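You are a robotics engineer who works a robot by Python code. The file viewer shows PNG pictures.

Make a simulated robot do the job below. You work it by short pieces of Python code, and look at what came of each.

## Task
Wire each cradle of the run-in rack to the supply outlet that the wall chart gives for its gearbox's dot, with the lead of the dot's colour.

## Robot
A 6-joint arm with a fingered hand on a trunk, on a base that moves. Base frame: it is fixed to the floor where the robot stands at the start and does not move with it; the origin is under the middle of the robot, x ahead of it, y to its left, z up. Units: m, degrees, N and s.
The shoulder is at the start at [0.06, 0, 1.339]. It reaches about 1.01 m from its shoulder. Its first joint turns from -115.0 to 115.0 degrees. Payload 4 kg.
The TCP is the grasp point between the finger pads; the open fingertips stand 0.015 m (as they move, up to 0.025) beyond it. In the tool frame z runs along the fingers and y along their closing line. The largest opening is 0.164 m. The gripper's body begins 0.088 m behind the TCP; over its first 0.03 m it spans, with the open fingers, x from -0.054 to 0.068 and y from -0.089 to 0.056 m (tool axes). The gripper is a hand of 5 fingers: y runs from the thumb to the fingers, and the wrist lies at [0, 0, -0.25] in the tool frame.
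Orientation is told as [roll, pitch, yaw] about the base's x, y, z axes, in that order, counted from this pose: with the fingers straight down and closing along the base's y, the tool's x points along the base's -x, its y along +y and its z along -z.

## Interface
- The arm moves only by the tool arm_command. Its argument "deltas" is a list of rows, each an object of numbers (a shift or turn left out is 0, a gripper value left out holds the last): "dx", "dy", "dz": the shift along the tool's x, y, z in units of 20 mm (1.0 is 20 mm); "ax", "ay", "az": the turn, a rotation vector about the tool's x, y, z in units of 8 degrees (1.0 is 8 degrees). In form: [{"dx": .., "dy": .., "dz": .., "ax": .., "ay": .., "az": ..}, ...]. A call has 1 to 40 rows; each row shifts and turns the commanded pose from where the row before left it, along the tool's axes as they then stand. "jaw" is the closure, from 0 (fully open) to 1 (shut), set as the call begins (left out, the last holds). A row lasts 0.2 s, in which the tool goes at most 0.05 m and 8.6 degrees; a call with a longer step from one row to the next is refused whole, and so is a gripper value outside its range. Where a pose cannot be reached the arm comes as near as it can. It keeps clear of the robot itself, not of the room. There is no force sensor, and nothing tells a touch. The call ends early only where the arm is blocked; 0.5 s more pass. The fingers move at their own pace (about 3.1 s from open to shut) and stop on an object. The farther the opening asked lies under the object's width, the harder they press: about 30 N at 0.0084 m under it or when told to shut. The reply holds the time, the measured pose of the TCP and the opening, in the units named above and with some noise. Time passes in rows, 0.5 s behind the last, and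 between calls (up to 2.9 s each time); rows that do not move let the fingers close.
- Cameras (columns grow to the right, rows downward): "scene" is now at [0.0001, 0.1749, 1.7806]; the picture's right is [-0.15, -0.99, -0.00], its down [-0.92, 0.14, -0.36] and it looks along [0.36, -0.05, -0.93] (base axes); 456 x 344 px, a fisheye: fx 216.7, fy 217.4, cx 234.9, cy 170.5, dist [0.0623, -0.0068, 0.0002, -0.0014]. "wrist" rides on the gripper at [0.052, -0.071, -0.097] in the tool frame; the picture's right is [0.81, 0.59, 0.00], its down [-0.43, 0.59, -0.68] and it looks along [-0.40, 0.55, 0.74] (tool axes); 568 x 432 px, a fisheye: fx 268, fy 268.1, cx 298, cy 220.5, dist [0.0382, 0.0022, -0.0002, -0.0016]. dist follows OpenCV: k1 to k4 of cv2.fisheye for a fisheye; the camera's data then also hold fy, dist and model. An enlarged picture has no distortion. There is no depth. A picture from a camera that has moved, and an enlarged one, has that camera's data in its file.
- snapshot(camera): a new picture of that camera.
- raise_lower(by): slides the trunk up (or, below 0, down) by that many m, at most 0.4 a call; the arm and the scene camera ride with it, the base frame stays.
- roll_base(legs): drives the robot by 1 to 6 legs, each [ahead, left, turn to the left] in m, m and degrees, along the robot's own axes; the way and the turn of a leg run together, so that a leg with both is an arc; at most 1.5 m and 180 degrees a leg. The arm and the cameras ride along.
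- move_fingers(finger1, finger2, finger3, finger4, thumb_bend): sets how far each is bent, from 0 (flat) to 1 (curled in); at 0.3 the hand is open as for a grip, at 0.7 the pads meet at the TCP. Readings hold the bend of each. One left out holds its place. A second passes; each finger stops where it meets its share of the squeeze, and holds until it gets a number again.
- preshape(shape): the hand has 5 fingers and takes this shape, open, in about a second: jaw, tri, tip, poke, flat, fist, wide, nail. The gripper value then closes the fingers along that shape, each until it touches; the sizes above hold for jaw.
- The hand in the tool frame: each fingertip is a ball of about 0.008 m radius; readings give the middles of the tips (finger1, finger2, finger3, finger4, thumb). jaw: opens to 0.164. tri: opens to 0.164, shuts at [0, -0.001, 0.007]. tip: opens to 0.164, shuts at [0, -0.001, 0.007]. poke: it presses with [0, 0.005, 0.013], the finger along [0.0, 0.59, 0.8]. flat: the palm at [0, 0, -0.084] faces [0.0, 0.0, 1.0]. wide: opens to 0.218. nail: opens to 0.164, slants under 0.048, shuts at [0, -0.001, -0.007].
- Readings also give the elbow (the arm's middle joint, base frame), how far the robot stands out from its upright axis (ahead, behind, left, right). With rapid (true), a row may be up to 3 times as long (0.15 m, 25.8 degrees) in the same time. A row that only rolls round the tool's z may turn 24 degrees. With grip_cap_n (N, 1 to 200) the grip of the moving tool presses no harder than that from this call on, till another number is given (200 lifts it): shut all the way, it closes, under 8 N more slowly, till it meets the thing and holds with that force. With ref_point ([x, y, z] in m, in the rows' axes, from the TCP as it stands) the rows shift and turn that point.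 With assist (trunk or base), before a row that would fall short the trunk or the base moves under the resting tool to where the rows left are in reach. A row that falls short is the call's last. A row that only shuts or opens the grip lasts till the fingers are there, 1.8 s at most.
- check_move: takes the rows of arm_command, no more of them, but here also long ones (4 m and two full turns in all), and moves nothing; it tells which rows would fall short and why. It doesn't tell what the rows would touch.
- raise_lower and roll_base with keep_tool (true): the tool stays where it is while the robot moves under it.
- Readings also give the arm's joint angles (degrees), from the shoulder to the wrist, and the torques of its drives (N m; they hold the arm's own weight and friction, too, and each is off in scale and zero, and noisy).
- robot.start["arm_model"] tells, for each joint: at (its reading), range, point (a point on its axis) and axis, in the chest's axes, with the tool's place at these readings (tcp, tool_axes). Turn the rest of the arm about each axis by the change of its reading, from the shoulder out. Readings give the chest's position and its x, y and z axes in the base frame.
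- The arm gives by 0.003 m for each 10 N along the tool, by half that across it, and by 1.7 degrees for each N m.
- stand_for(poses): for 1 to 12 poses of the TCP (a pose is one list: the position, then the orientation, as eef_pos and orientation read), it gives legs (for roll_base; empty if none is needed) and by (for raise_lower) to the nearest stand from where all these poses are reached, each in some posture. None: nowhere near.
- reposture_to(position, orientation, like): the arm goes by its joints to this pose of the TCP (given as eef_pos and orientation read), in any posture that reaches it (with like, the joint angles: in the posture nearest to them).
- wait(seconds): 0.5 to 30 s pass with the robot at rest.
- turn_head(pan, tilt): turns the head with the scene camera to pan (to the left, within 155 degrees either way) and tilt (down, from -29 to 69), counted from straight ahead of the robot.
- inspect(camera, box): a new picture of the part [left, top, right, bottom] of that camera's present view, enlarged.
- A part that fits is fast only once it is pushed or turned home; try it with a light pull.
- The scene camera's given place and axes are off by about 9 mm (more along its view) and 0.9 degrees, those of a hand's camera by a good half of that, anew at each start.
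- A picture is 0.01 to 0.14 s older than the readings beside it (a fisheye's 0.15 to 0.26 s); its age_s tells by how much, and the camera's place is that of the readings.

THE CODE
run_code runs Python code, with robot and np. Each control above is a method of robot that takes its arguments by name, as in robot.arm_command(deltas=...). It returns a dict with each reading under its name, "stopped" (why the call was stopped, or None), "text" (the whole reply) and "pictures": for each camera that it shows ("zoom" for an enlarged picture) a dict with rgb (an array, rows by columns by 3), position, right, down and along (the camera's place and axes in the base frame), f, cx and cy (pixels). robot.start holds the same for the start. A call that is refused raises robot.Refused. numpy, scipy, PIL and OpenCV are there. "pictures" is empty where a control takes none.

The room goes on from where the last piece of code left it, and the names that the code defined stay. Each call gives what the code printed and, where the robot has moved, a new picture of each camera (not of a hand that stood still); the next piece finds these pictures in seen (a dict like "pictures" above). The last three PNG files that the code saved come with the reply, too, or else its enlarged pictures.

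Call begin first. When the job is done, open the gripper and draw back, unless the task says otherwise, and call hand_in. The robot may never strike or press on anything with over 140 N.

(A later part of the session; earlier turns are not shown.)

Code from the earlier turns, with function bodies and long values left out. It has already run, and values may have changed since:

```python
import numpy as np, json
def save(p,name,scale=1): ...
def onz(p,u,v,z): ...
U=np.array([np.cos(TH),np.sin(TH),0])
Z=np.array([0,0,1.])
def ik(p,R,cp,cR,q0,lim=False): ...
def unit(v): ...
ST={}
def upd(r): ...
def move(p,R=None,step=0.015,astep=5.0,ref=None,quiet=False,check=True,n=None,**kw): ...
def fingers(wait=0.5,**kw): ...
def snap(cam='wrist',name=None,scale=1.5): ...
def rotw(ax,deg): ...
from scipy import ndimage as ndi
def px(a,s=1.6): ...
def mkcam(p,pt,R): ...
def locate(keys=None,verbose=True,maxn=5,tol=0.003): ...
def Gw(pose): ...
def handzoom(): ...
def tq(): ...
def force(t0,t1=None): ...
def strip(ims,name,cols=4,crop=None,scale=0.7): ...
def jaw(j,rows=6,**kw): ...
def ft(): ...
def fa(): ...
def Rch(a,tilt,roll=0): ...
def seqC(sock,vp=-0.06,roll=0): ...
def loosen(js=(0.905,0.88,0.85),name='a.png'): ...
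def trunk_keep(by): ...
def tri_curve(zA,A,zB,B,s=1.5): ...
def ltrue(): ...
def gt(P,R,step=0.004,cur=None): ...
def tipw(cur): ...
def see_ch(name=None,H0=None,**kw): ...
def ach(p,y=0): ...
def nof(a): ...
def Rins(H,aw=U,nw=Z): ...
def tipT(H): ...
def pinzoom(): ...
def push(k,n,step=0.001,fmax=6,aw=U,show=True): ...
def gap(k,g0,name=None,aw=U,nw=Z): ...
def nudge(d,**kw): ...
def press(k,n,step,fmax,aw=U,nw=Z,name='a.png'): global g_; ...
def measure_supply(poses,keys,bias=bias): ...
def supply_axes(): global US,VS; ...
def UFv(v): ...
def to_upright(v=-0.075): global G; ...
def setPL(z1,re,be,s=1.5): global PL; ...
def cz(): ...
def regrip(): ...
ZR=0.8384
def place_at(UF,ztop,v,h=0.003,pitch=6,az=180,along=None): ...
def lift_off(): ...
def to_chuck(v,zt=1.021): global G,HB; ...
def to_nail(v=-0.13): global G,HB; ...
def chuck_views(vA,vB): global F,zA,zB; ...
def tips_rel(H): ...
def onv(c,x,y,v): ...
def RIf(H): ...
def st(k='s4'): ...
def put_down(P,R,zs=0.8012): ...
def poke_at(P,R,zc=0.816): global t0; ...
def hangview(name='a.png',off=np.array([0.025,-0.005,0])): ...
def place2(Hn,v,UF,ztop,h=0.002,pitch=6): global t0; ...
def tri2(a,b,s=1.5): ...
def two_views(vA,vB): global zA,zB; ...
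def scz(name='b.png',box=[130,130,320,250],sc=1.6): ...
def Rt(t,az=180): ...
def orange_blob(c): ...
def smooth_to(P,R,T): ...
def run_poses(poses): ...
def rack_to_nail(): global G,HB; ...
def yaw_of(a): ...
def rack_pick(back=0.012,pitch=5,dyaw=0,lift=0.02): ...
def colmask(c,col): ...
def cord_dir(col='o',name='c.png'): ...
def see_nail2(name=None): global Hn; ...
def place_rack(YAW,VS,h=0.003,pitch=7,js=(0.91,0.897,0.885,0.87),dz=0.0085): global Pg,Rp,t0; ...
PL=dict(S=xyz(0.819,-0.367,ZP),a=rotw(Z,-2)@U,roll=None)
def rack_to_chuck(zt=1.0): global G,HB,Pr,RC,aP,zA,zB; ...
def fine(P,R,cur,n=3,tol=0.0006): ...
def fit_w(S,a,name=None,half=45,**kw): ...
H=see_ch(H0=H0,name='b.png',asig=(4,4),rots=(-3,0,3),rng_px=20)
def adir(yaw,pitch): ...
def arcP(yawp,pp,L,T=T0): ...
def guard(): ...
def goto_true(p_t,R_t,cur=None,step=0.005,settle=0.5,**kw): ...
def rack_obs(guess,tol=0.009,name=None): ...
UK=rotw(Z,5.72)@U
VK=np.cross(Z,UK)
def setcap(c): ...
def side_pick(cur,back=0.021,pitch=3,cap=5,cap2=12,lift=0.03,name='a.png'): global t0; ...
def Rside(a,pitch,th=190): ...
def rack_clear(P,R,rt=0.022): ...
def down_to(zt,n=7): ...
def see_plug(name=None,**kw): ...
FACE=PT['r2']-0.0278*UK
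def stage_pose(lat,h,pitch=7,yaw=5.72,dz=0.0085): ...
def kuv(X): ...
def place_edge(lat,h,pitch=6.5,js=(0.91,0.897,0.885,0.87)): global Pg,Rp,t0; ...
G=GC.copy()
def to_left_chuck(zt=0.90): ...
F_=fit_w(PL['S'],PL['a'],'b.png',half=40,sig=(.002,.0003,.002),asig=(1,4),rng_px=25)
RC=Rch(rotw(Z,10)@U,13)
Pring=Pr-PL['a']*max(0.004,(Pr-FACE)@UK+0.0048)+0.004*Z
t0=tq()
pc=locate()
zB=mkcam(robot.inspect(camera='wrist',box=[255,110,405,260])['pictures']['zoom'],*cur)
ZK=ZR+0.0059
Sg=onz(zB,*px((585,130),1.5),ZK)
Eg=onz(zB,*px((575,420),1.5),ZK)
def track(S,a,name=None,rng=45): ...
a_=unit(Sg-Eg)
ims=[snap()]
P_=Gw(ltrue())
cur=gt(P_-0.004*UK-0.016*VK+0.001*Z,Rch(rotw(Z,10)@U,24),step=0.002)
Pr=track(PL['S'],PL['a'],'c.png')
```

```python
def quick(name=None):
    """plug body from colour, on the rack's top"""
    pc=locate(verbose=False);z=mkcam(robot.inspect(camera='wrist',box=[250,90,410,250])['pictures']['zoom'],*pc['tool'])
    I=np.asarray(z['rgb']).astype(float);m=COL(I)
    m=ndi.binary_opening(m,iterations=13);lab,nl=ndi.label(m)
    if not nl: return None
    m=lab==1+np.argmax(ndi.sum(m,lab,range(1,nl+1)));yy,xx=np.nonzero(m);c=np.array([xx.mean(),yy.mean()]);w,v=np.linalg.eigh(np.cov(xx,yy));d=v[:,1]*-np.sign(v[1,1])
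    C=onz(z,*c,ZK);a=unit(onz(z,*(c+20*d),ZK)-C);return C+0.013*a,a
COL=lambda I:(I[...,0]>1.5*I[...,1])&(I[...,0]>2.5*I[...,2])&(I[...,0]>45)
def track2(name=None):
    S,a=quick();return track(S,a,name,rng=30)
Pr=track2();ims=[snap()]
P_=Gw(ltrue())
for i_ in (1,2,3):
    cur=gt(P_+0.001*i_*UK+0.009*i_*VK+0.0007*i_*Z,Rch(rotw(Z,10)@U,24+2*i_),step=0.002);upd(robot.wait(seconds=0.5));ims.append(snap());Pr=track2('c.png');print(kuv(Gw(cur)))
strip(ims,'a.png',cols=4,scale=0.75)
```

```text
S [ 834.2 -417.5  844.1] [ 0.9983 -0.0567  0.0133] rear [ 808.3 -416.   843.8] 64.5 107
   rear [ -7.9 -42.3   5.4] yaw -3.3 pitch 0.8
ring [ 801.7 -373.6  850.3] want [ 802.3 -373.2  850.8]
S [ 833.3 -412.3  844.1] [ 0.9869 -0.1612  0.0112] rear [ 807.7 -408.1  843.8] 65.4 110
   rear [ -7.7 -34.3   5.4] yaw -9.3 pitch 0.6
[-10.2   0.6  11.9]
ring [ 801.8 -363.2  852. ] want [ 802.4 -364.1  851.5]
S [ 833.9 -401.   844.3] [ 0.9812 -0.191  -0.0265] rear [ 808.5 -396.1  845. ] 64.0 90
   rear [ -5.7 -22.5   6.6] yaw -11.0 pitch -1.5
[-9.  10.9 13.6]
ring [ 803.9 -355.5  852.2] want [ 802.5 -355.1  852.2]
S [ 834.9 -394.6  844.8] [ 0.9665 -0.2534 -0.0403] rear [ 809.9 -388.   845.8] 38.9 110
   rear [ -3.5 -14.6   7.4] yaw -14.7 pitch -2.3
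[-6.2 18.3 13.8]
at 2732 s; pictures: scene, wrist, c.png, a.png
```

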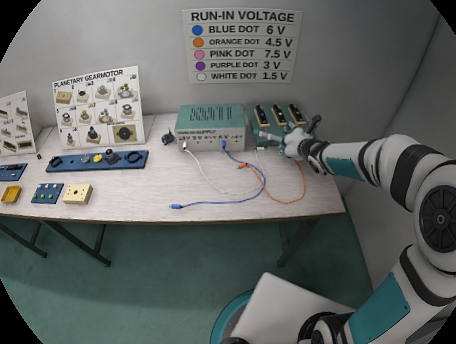

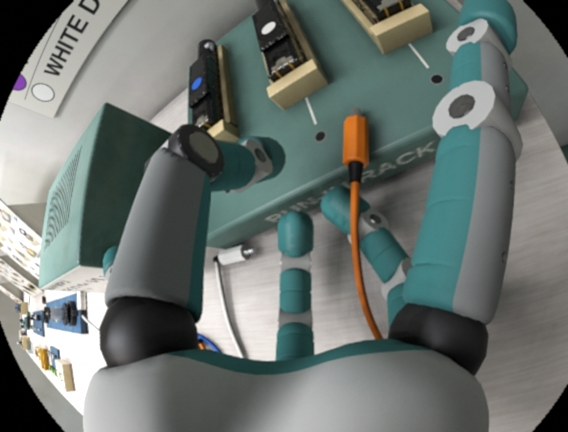

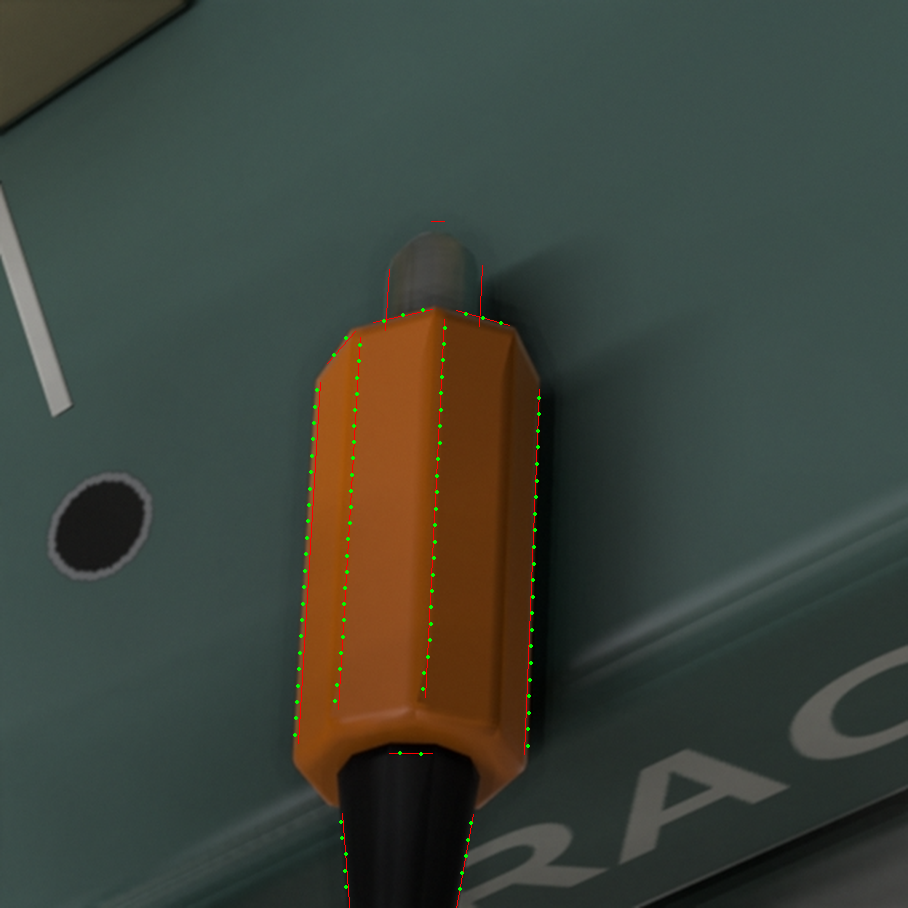

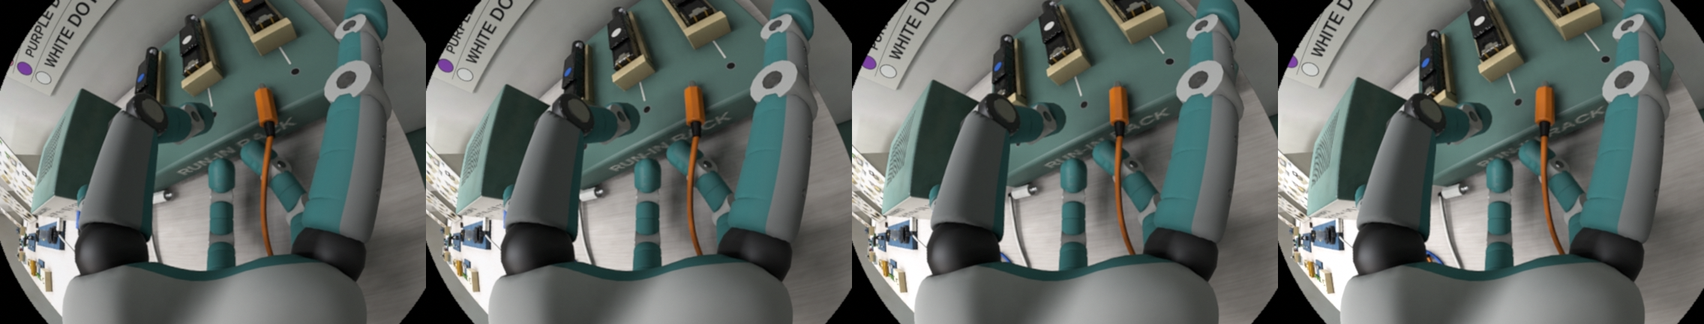

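```python
ims=[snap()]
P_=Gw(ltrue())
cur=gt(P_-0.007*Z+0.001*UK,Rch(rotw(Z,10)@U,32),step=0.002);upd(robot.wait(seconds=0.8));ims.append(snap());Pr=track2()
jaw(0.68,5);upd(robot.wait(seconds=0.8));ims.append(snap());Pr=track2()
jaw(0.55,5);upd(robot.wait(seconds=1.0));ims.append(snap());Pr=track2('c.png')
strip(ims,'a.png',cols=4,scale=0.75)
cur=ltrue();print(kuv(Gw(cur)),[kuv(cur[0]+cur[1]@np.array(ST['r']['fingertips'][i])) for i in (1,2,4)])
```

```text
ring [ 804.3 -355.2  845.7] want [ 804.9 -355.4  845.2]
S [ 834.4 -392.9  844.7] [ 0.9749 -0.2226 -0.0073] rear [ 809.2 -387.1  844.9] 64.7 114
   rear [ -4.1 -13.6   6.5] yaw -12.9 pitch -0.4
S [ 833.8 -392.8  844.8] [ 0.9771 -0.2125 -0.0088] rear [ 808.5 -387.3  845. ] 61.9 117
   rear [ -4.8 -13.7   6.6] yaw -12.3 pitch -0.5
S [ 833.7 -392.8  844.9] [ 0.9773 -0.2116 -0.0116] rear [ 808.4 -387.3  845.2] 67.2 96
   rear [ -4.9 -13.7   6.8] yaw -12.2 pitch -0.7
[-6.  18.6  7.4] [array([-23.8,  -9.5, -24.3]), array([-27.3,  43.6, -22.2]), array([16.4, 19.6, 46.2])]
at 2739 s; pictures: scene, wrist, c.png, a.png
```

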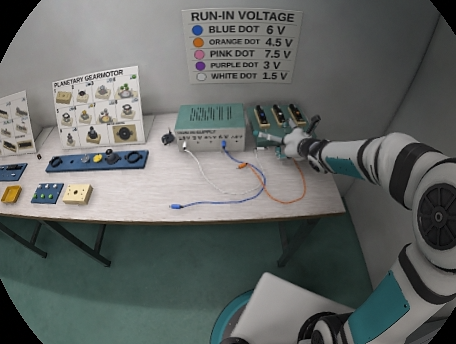

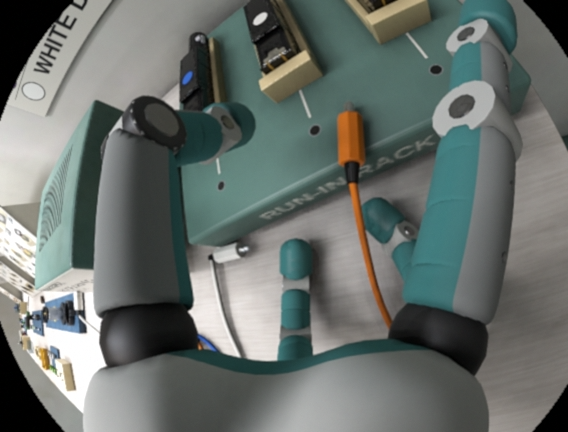

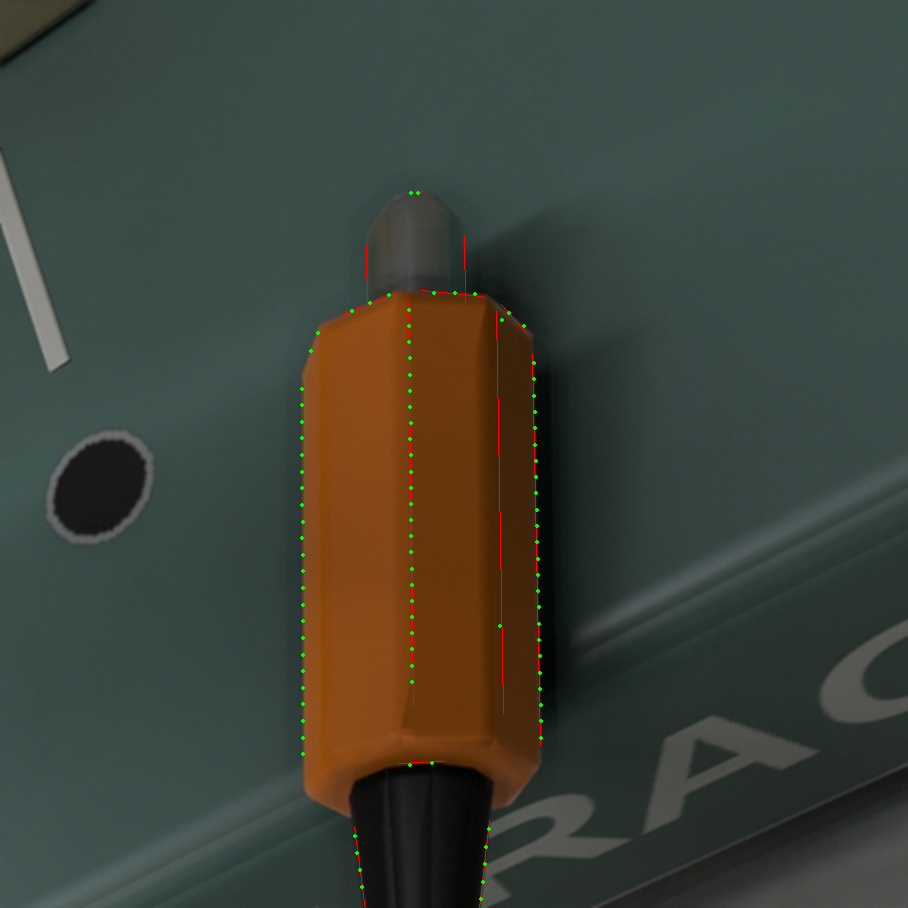

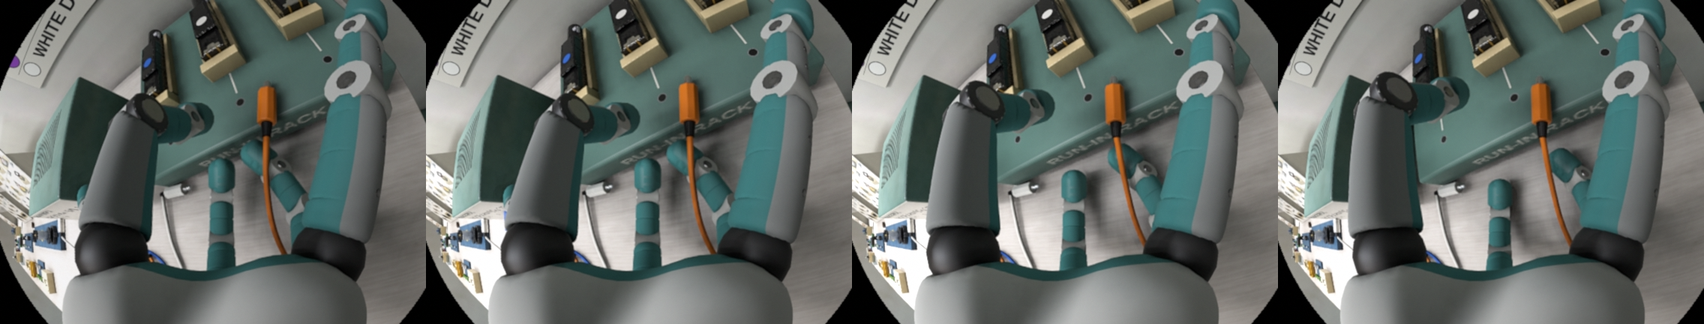

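```python
Bc=Pr-0.004*PL['a'];print(kuv(Bc))
for az_,tl_ in ((4,30),(2,30),(0,30),(4,17),(6,17),(8,17)):
    R_=Rch(rotw(Z,az_)@U,tl_);print(az_,tl_,ik(Bc-R_@G,R_,ST['cp'],ST['cR'],ST['q'])[0].round(0))
ims=[snap()]
P_=Gw(ltrue());Pt=FACE-0.008*UK+((Bc-FACE)@VK)*VK+0.0065*Z
cur=gt(P_+(Pt-P_)*0.5,Rch(rotw(Z,8)@U,31),step=0.003);upd(robot.wait(seconds=0.5));ims.append(snap());Pr=track2()
cur=gt(Pt,Rch(rotw(Z,3)@U,30),step=0.003);upd(robot.wait(seconds=0.5));ims.append(snap());Pr=track2()
jaw(0.72,5);upd(robot.wait(seconds=0.5));ims.append(snap());Pr=track2('c.png')
strip(ims,'a.png',cols=4,scale=0.75)
cur=ltrue();print(kuv(Gw(cur)),[kuv(cur[0]+cur[1]@np.array(ST['r']['fingertips'][i])) for i in (1,2,4)],ST['q'])
```

```text
[ -8.7 -12.5   6.8]
4 30 [-25.  12.   0. 125. 152.  18.  22.]
2 30 [-26.  12.   0. 125. 161.  17.  15.]
0 30 [-28.  12.   0. 125. 170.  17.   8.]
4 17 [-25.  16.   0. 130. 165.  39.   9.]
6 17 [-24.  16.   0. 129. 160.  40.  12.]
8 17 [-22.  16.   0. 129. 155.  40.  15.]
ring [ 804.4 -370.1  845.8] want [ 804.7 -370.8  845.3]
S [ 834.2 -392.7  844.4] [ 0.9759 -0.218   0.0066] rear [ 808.9 -387.   844.2] 71.1 119
   rear [ -4.4 -13.5   5.8] yaw -12.6 pitch 0.4
ring [ 805.  -386.   843.5] want [ 805.2 -386.4  844.9]
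S [ 834.4 -392.6  844.1] [ 0.9746 -0.2234  0.0156] rear [ 809.2 -386.8  843.7] 70.3 112
   rear [ -4.1 -13.3   5.3] yaw -12.9 pitch 0.9
S [ 834.5 -392.7  844. ] [ 0.9747 -0.2232  0.0145] rear [ 809.3 -386.9  843.7] 70.4 112
   rear [ -4.  -13.4   5.3] yaw -12.9 pitch 0.8
[ -7.9 -12.1   4.8] [array([-22.6, -29.2, -16.5]), array([-19.2,   6.2, -15.8]), array([  8.3, -11.9,  31.5])] [-26.1  12.2   0.  124.4 156.7  17.6  18.4]
at 2747 s; pictures: scene, wrist, c.png, a.png
```

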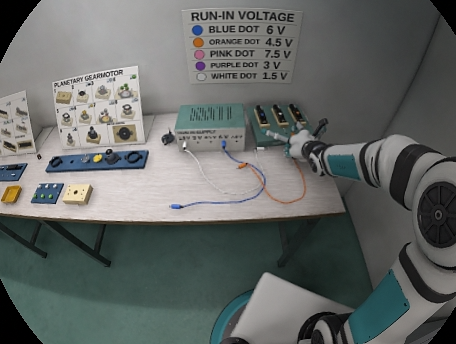

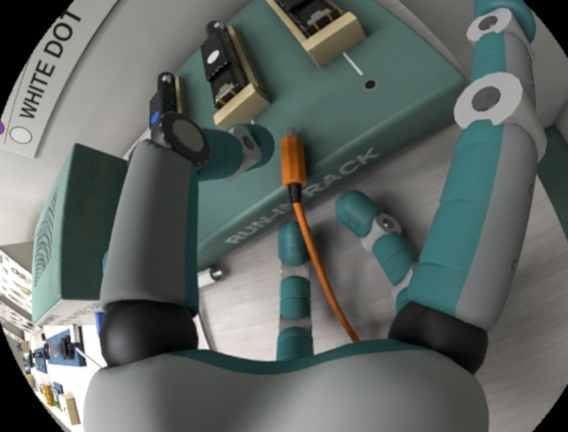

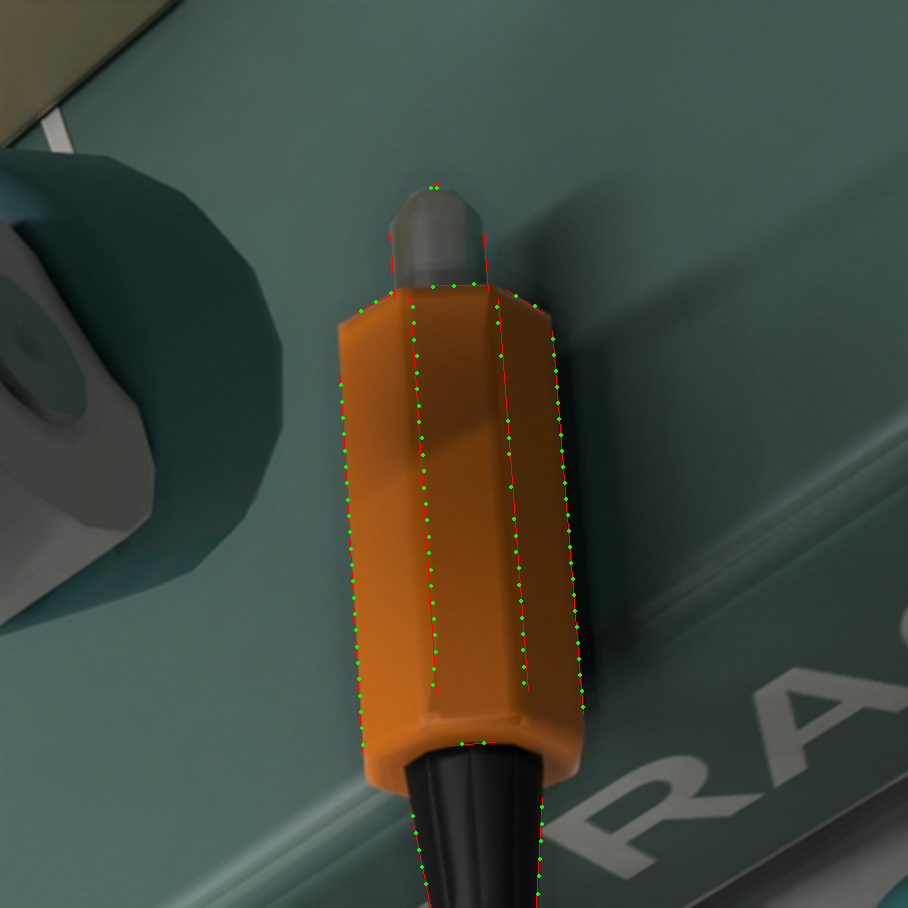

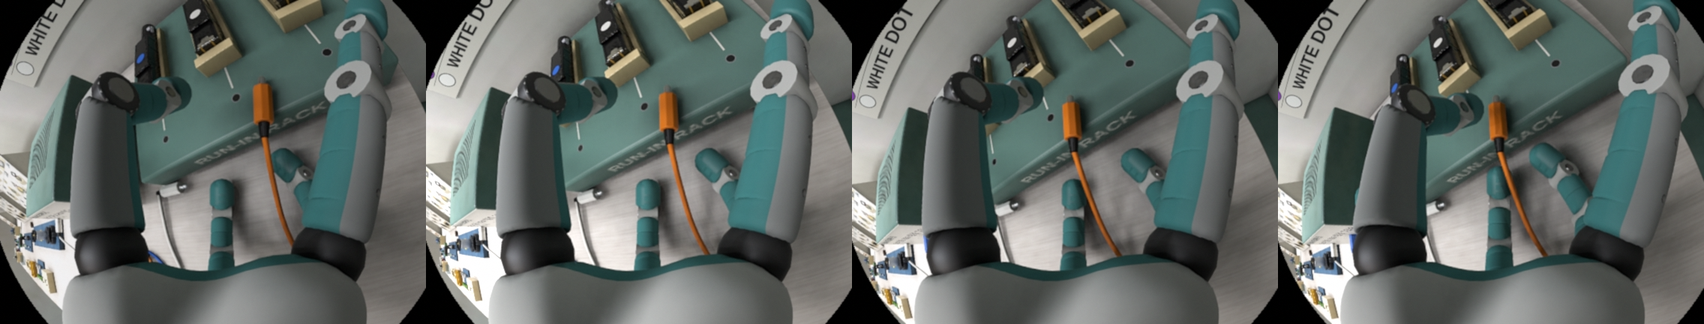

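```python
def state(name=None,H0=None,**kw):
    global H
    cur=ltrue()
    if H0 is None: H0=H
    H=see_ch(H0=H0,name=name,**kw);tips_rel(H);S=cur[0]+cur[1]@H['S'];a=cur[1]@H['a']
    print('   ring',kuv(Gw(cur)),'S',kuv(S),'rear',kuv(S-0.0259*a),'yaw %.1f pitch %.1f'%(yaw_of(a),np.degrees(np.arcsin(a[2]))));return cur
def Hof(S,a,cur): return dict(S=cur[1].T@(S-cur[0]),a=cur[1].T@a,roll=None)
def kxyz(a,b,c): return FACE+a/1000*UK+b/1000*VK+c/1000*Z
ims=[]
cur=gt(kxyz(-5.5,-12.6,6.8),Rch(rotw(Z,3)@U,30),step=0.002);t0=tq()
jaw(0.85,5);ims.append(handzoom());Pr=track(PL['S'],PL['a'],rng=25)
jaw(0.915,4,grip_cap_n=4);ims.append(handzoom());print(force(t0).round(1));Pr=track(PL['S'],PL['a'],rng=25)
cur=gt(kxyz(-4.6,-12.6,9.5),Rch(rotw(Z,3)@U,29),step=0.0015);print(force(t0).round(1),[kuv(cur[0]+cur[1]@np.array(ST['r']['fingertips'][i])) for i in (1,2,4)]);ims.append(handzoom())
cur=gt(kxyz(-4.0,-14.5,13),Rch(rotw(Z,4)@U,27),step=0.0015,cur=cur);print(force(t0).round(1));ims.append(handzoom())
strip(ims,'a.png',cols=4,scale=0.75)
cur=state('b.png',Hof(PL['S'],adir(-10,6),cur),asig=(5,5),rng_px=30)
```

```text
ring [ 807.9 -386.3  845.3] want [ 807.7 -386.3  845.2]
S [ 834.7 -395.1  844. ] [ 0.98   -0.199  -0.0008] rear [ 809.4 -390.   844. ] 31.5 38
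   rear [ -4.2 -16.5   5.6] yaw -11.5 pitch -0.0
[-0.  -0.   0.1]
S [ 838.8 -393.9  844. ] [ 0.9553 -0.2957  0.0009] rear [ 814.  -386.3  844. ] 28.2 38
   rear [  0.8 -13.2   5.6] yaw -17.2 pitch 0.0
ring [ 808.1 -386.6  847.8] want [ 808.6 -386.2  847.9]
[ 0.3 -0.2 -0.3] [array([-11.1, -21.4,  -1.2]), array([-10.1,  -3.5,  -1. ]), array([  1.2, -13.4,  22.2])]
ring [ 809.2 -386.9  850.4] want [ 809.4 -388.   851.4]
[-1.8  0.4 -1.4]
in chuck: shoulder ahead 27.9 up -6.4 x 0.7 pitch 20.4 yaw 17.2 roll 13 score 7.9 26
1 along -29.1 up -5.9 side 7.5 perp 9.5
2 along -35.1 up -5.2 side -9.8 perp 11.1
4 along -23.5 up 20.0 side -0.4 perp 20.0
   ring [ -4.1 -13.4  12. ] S [ 20.8 -23.7   2.5] rear [ -3.5 -15.3   5.6] yaw -13.3 pitch -6.9
at 2755 s; pictures: scene, wrist, a.png, b.png
```

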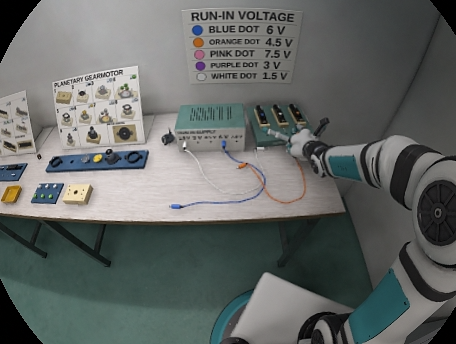

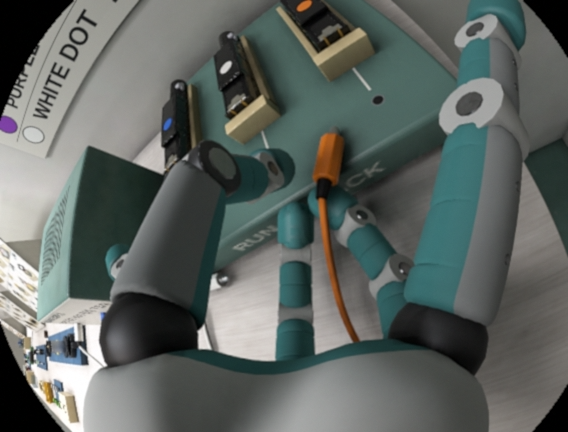

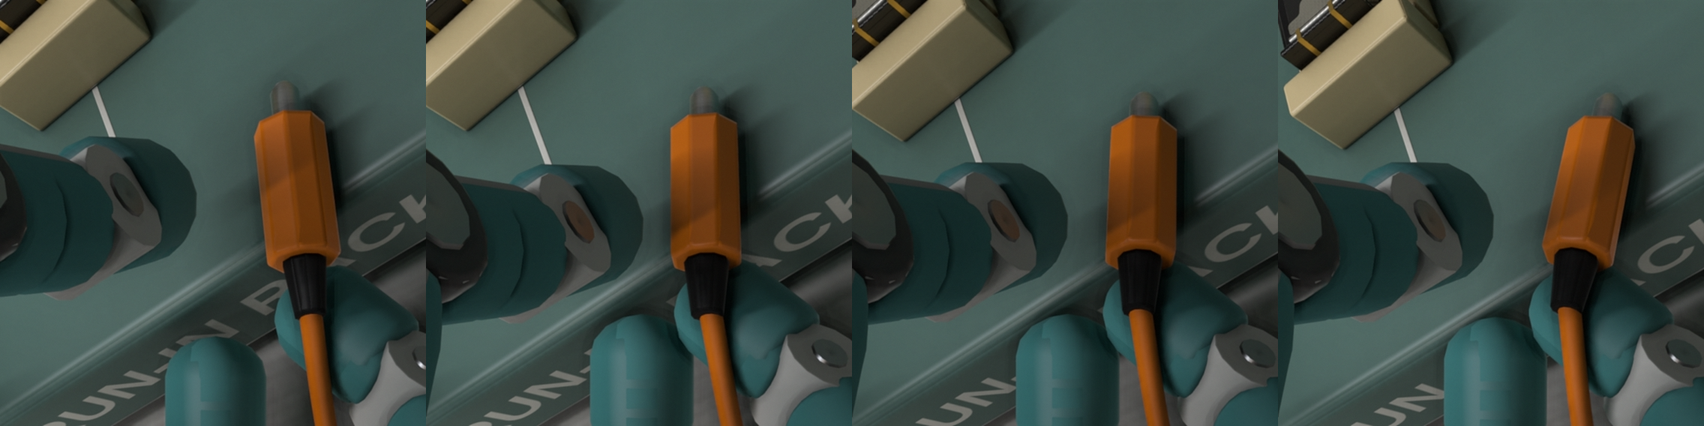

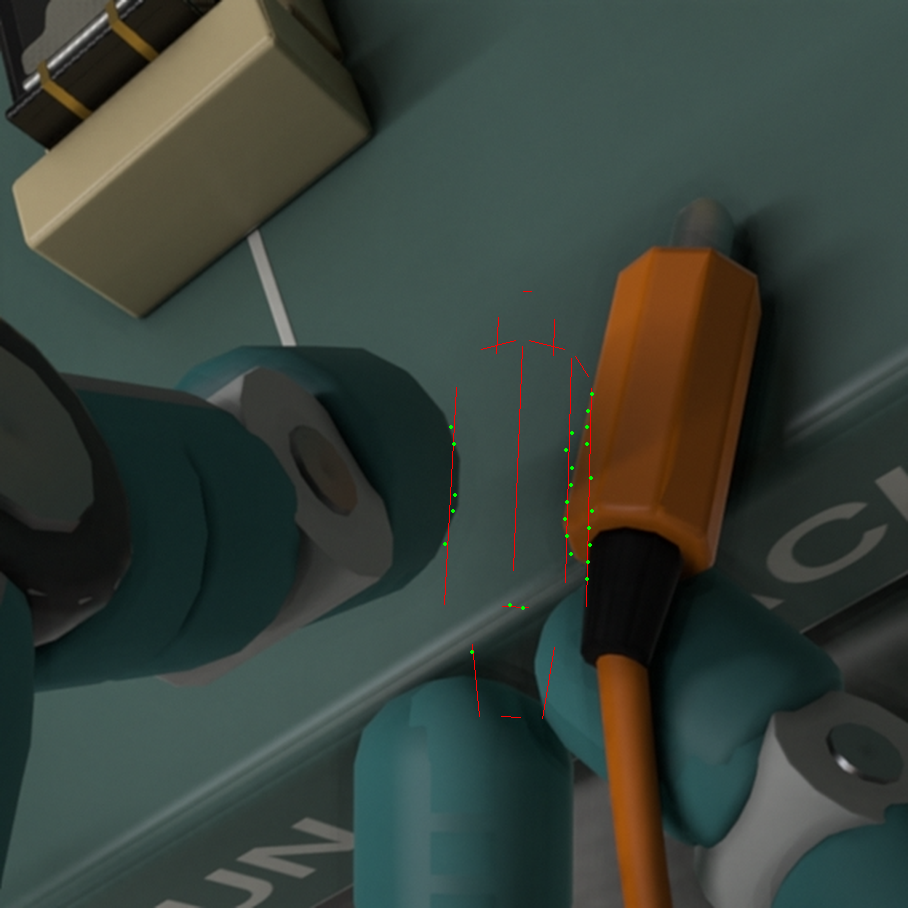

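```python
Pr=track2('b.png')
cur=ltrue();H=Hof(PL['S'],PL['a'],cur);cur=state('a.png',H,asig=(5,5),rng_px=30)
print([kuv(cur[0]+cur[1]@np.array(ST['r']['fingertips'][i])) for i in (1,2,4)],ft())
```

```text
S [ 833.3 -413.2  844.3] [ 0.8799 -0.475  -0.0079] rear [ 810.6 -400.9  844.5] 40.5 104
   rear [ -4.1 -27.5   6.1] yaw -28.4 pitch -0.5
in chuck: shoulder ahead 31.0 up -3.4 x 15.3 pitch 17.0 yaw 26.8 roll 27 score 41.3 76
1 along -30.0 up -9.3 side -7.7 perp 12.1
2 along -38.8 up -8.3 side -23.8 perp 25.2
4 along -27.6 up 17.3 side -14.9 perp 22.8
   ring [ -4.1 -13.4  12. ] S [ 15.1 -41.9   6.9] rear [ -7.3 -29.5  11.2] yaw -23.2 pitch -9.5
[array([ -9.7, -21.9,   1.2]), array([-9.9, -3.6,  0.2]), array([  2.1, -13.8,  24.9])] [[8.7, 12.0, 7.2], [-9.6, 13.3, 7.0], [0.2, -14.3, 6.5]]
at 2755 s; pictures: b.png, a.png
```

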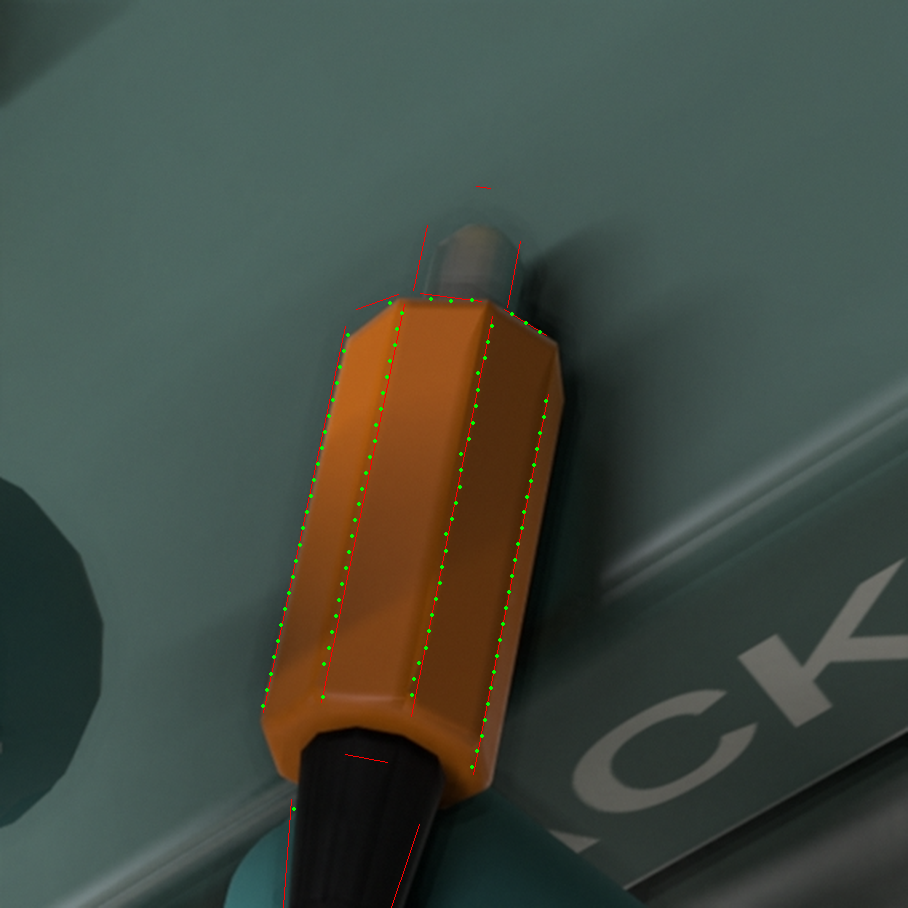

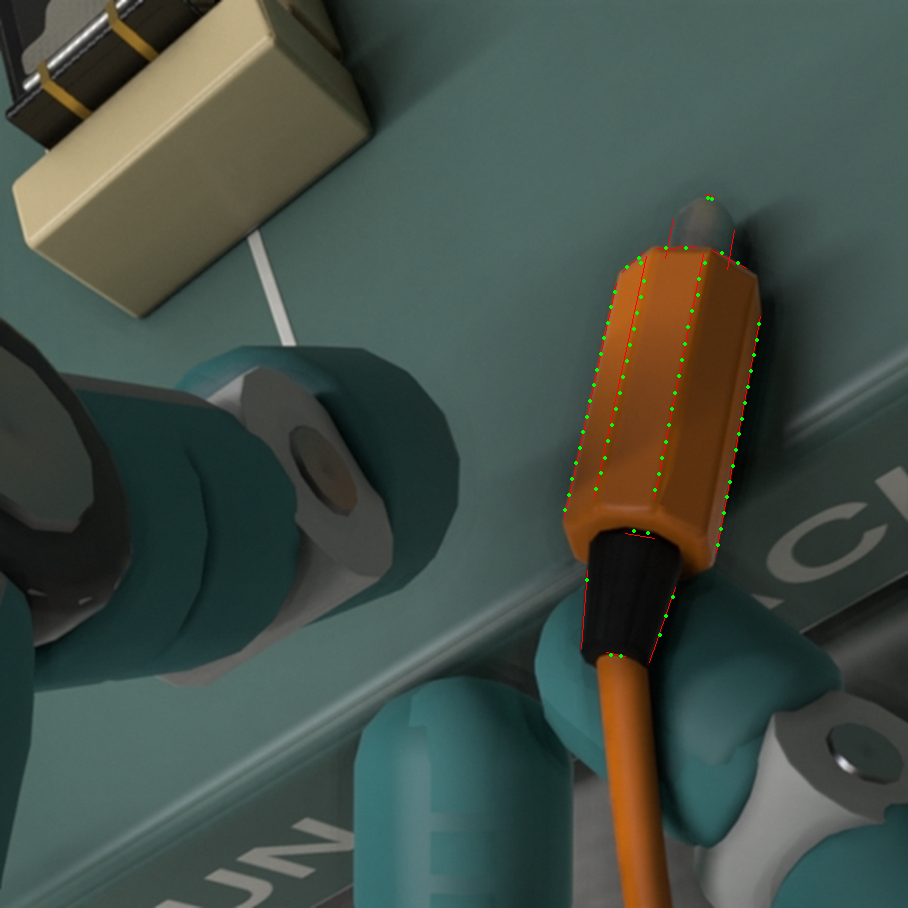

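```python
HB=[235,105,375,245]
fingers(finger1=0.52,finger4=0.60,wait=2.5);print(fa());ims=[handzoom()]
cur=gt(kxyz(-4.6,-13.5,6.5),Rch(rotw(Z,3)@U,27),step=0.0015);t0=tq();ims.append(handzoom())
fingers(finger2=0.61,finger3=0.61,thumb_bend=0.62,wait=0.5);ims.append(handzoom())
cur=gt(kxyz(-5.5,-25,6.0),Rch(rotw(Z,3)@U,27),step=0.002);ims.append(handzoom());print(fa(),force(t0).round(1),ST['q'])
strip(ims,'a.png',cols=4,scale=0.75)
print([kuv(cur[0]+cur[1]@np.array(f_)) for f_ in ST['r']['fingertips']])
Pr=track2('b.png')
```

```text
[[79, -26, 11], [9, 12, 7], [-8, 11, 6], [-82, -27, 10], [0, -14, 6]]
ring [ 809.2 -387.6  845.4] want [ 808.7 -387.1  844.9]
ring [ 809.4 -397.7  844.1] want [ 809.  -398.6  844.4]
[[62, -20, 13], [15, 21, 7], [-14, 21, 6], [-45, -15, 15], [0, -24, 7]] [0.9 0.3 0. ] [-24.6  13.3   0.  125.1 158.2  22.6  16. ]
[array([  6.4, -86.6,  20.6]), array([-15.3, -38.3, -12.9]), array([-14.6,  -9.5, -12.8]), array([11.1, 20.5, 15.4]), array([  6.1, -24.4,  27.5])]
S [ 830.7 -413.9  845. ] [ 0.9431 -0.332  -0.0166] rear [ 806.3 -405.3  845.4] 63.9 120
   rear [ -8.8 -31.4   7. ] yaw -19.4 pitch -1.0
at 2764 s; pictures: scene, wrist, a.png, b.png
```

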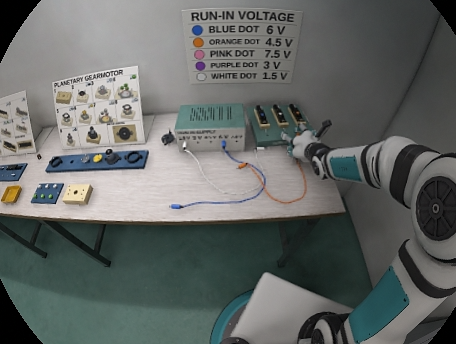

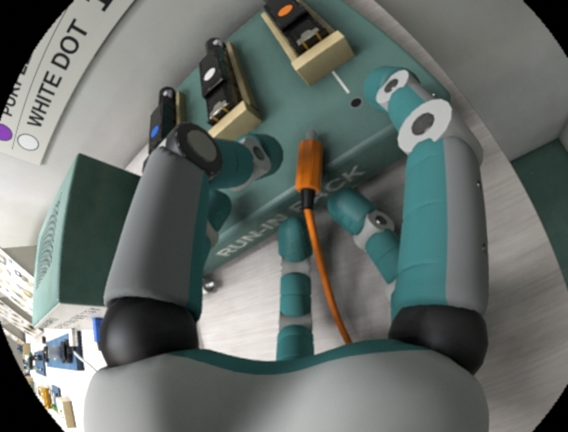

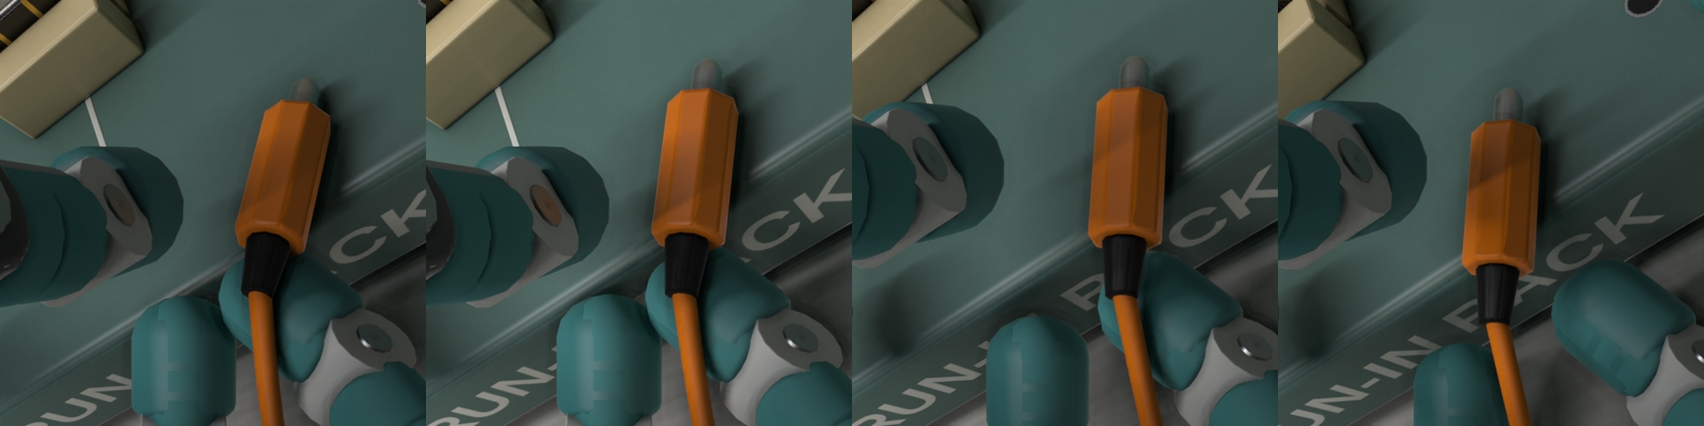

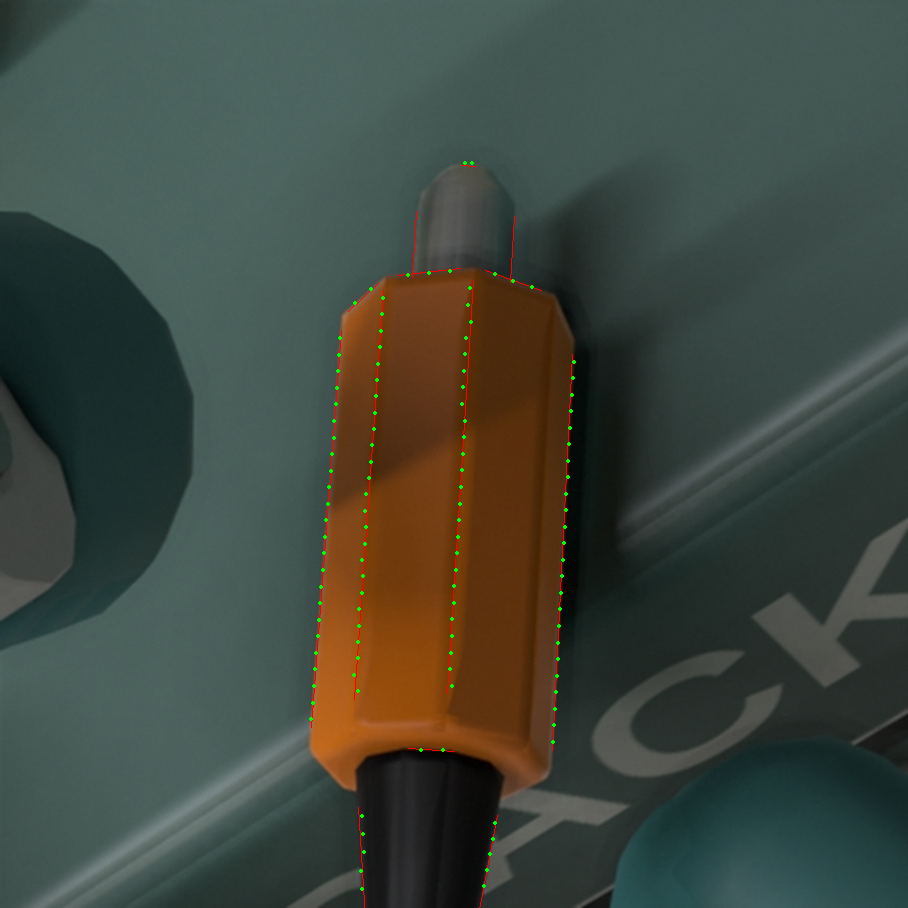

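```python
setcap(200);fingers(finger1=0.60,finger4=0.60,wait=1.0);ims=[handzoom()];print(fa())
cur=gt(kxyz(-5.0,-33.0,6.3),Rch(rotw(Z,2.5)@U,27),step=0.002);ims.append(handzoom());t0=tq()
fingers(finger1=0.64,finger4=0.64,wait=0.5);ims.append(handzoom());print(fa())
fingers(finger1=0.655,finger4=0.655,thumb_bend=0.645,wait=0.5);ims.append(handzoom());print(fa(),force(t0).round(1))
strip(ims,'a.png',cols=4,scale=0.75);cur=ltrue()
print(kuv(Gw(cur)),[kuv(cur[0]+cur[1]@np.array(f_)) for f_ in ST['r']['fingertips']],ST['q'])
```

```text
[[28, -9, 8], [15, 21, 7], [-14, 21, 6], [-27, -9, 7], [0, -24, 7]]
ring [ 810.5 -407.3  844.8] want [ 810.3 -406.5  844.7]
[[19, -7, 7], [15, 21, 7], [-14, 21, 6], [-20, -7, 6], [0, -24, 7]]
[[18, -6, 7], [15, 21, 7], [-14, 21, 6], [-18, -6, 7], [0, -20, 7]] [-0.3 -0.2  0.1]
[ -4.8 -33.7   6.4] [array([ -3.5, -51.6,  11.9]), array([-15.3, -47.8, -12.3]), array([-14.4, -19. , -12.2]), array([ -0.8, -15.8,  12. ]), array([  4.1, -34.3,  24.7])] [-23.6  13.4   0.  124.7 156.8  22.4  17.1]
at 2771 s; pictures: scene, wrist, a.png
```

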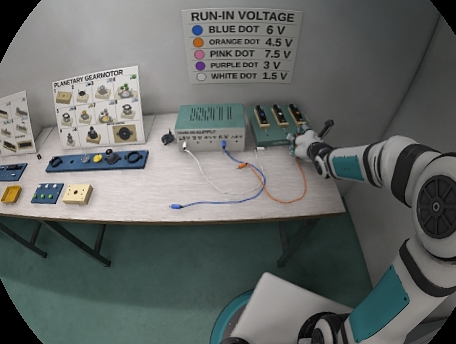

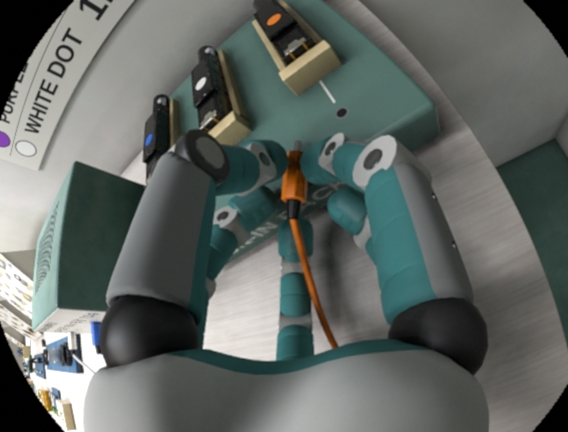

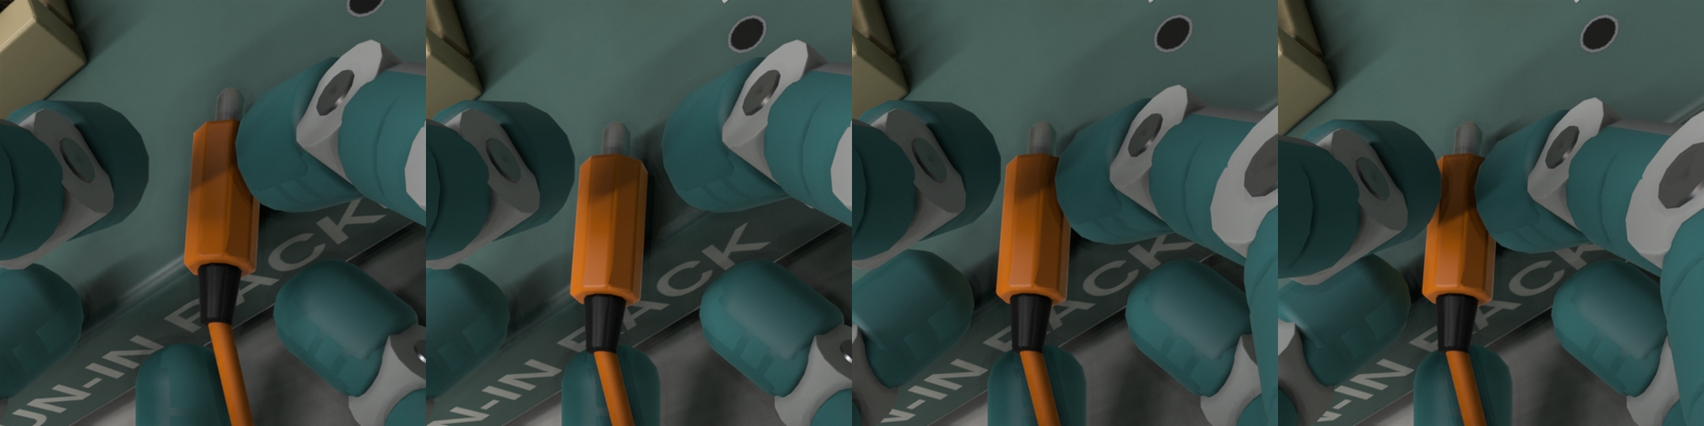

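```python
setcap(4);ims=[]
fingers(finger2=0.65,finger3=0.65,wait=0.8);ims.append(handzoom());print(fa(),force(t0).round(1))
fingers(finger1=0.666,finger4=0.666,finger2=0.662,finger3=0.662,thumb_bend=0.658,wait=0.8);ims.append(handzoom());print(fa(),force(t0).round(1))
cur=gt(kxyz(-4.8,-36.0,8.0),Rch(rotw(Z,3)@U,24),step=0.0015);ims.append(handzoom());print(force(t0).round(1))
fingers(finger1=0.672,finger4=0.672,finger2=0.671,finger3=0.671,thumb_bend=0.668,wait=0.8);ims.append(handzoom());print(fa(),force(t0).round(1))
strip(ims,'a.png',cols=4,scale=0.75);cur=ltrue()
print(kuv(Gw(cur)),[kuv(cur[0]+cur[1]@np.array(f_)) for f_ in ST['r']['fingertips']],ST['q'])
save(handzoom(),'b.png',1.6)
```

```text
[[18, -6, 7], [12, 16, 7], [-13, 16, 7], [-18, -6, 7], [0, -20, 7]] [-0.1 -0.4  0.1]
[[16, -5, 7], [8, 13, 7], [-10, 15, 7], [-15, -5, 7], [0, -20, 6]] [-0.3 -0.2  0. ]
ring [ 811.3 -409.8  846. ] want [ 810.8 -409.5  846.4]
[ 0.6 -0.4 -0.3]
[[12, -4, 6], [9, 12, 7], [-9, 12, 7], [-14, -4, 7], [0, -16, 8]] [-1.2 -0.3 -1.3]
[ -5.4 -36.3   7.8] [array([ -4.9, -48.8,  11.8]), array([-10.2, -44.8,  -3. ]), array([-10.4, -26.8,  -3.4]), array([ -3.5, -22.5,  11.7]), array([  1.8, -37.1,  22.3])] [-22.7  14.1   0.  125.9 157.2  27.5  15.7]
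at 2779 s; pictures: scene, wrist, a.png, b.png
```

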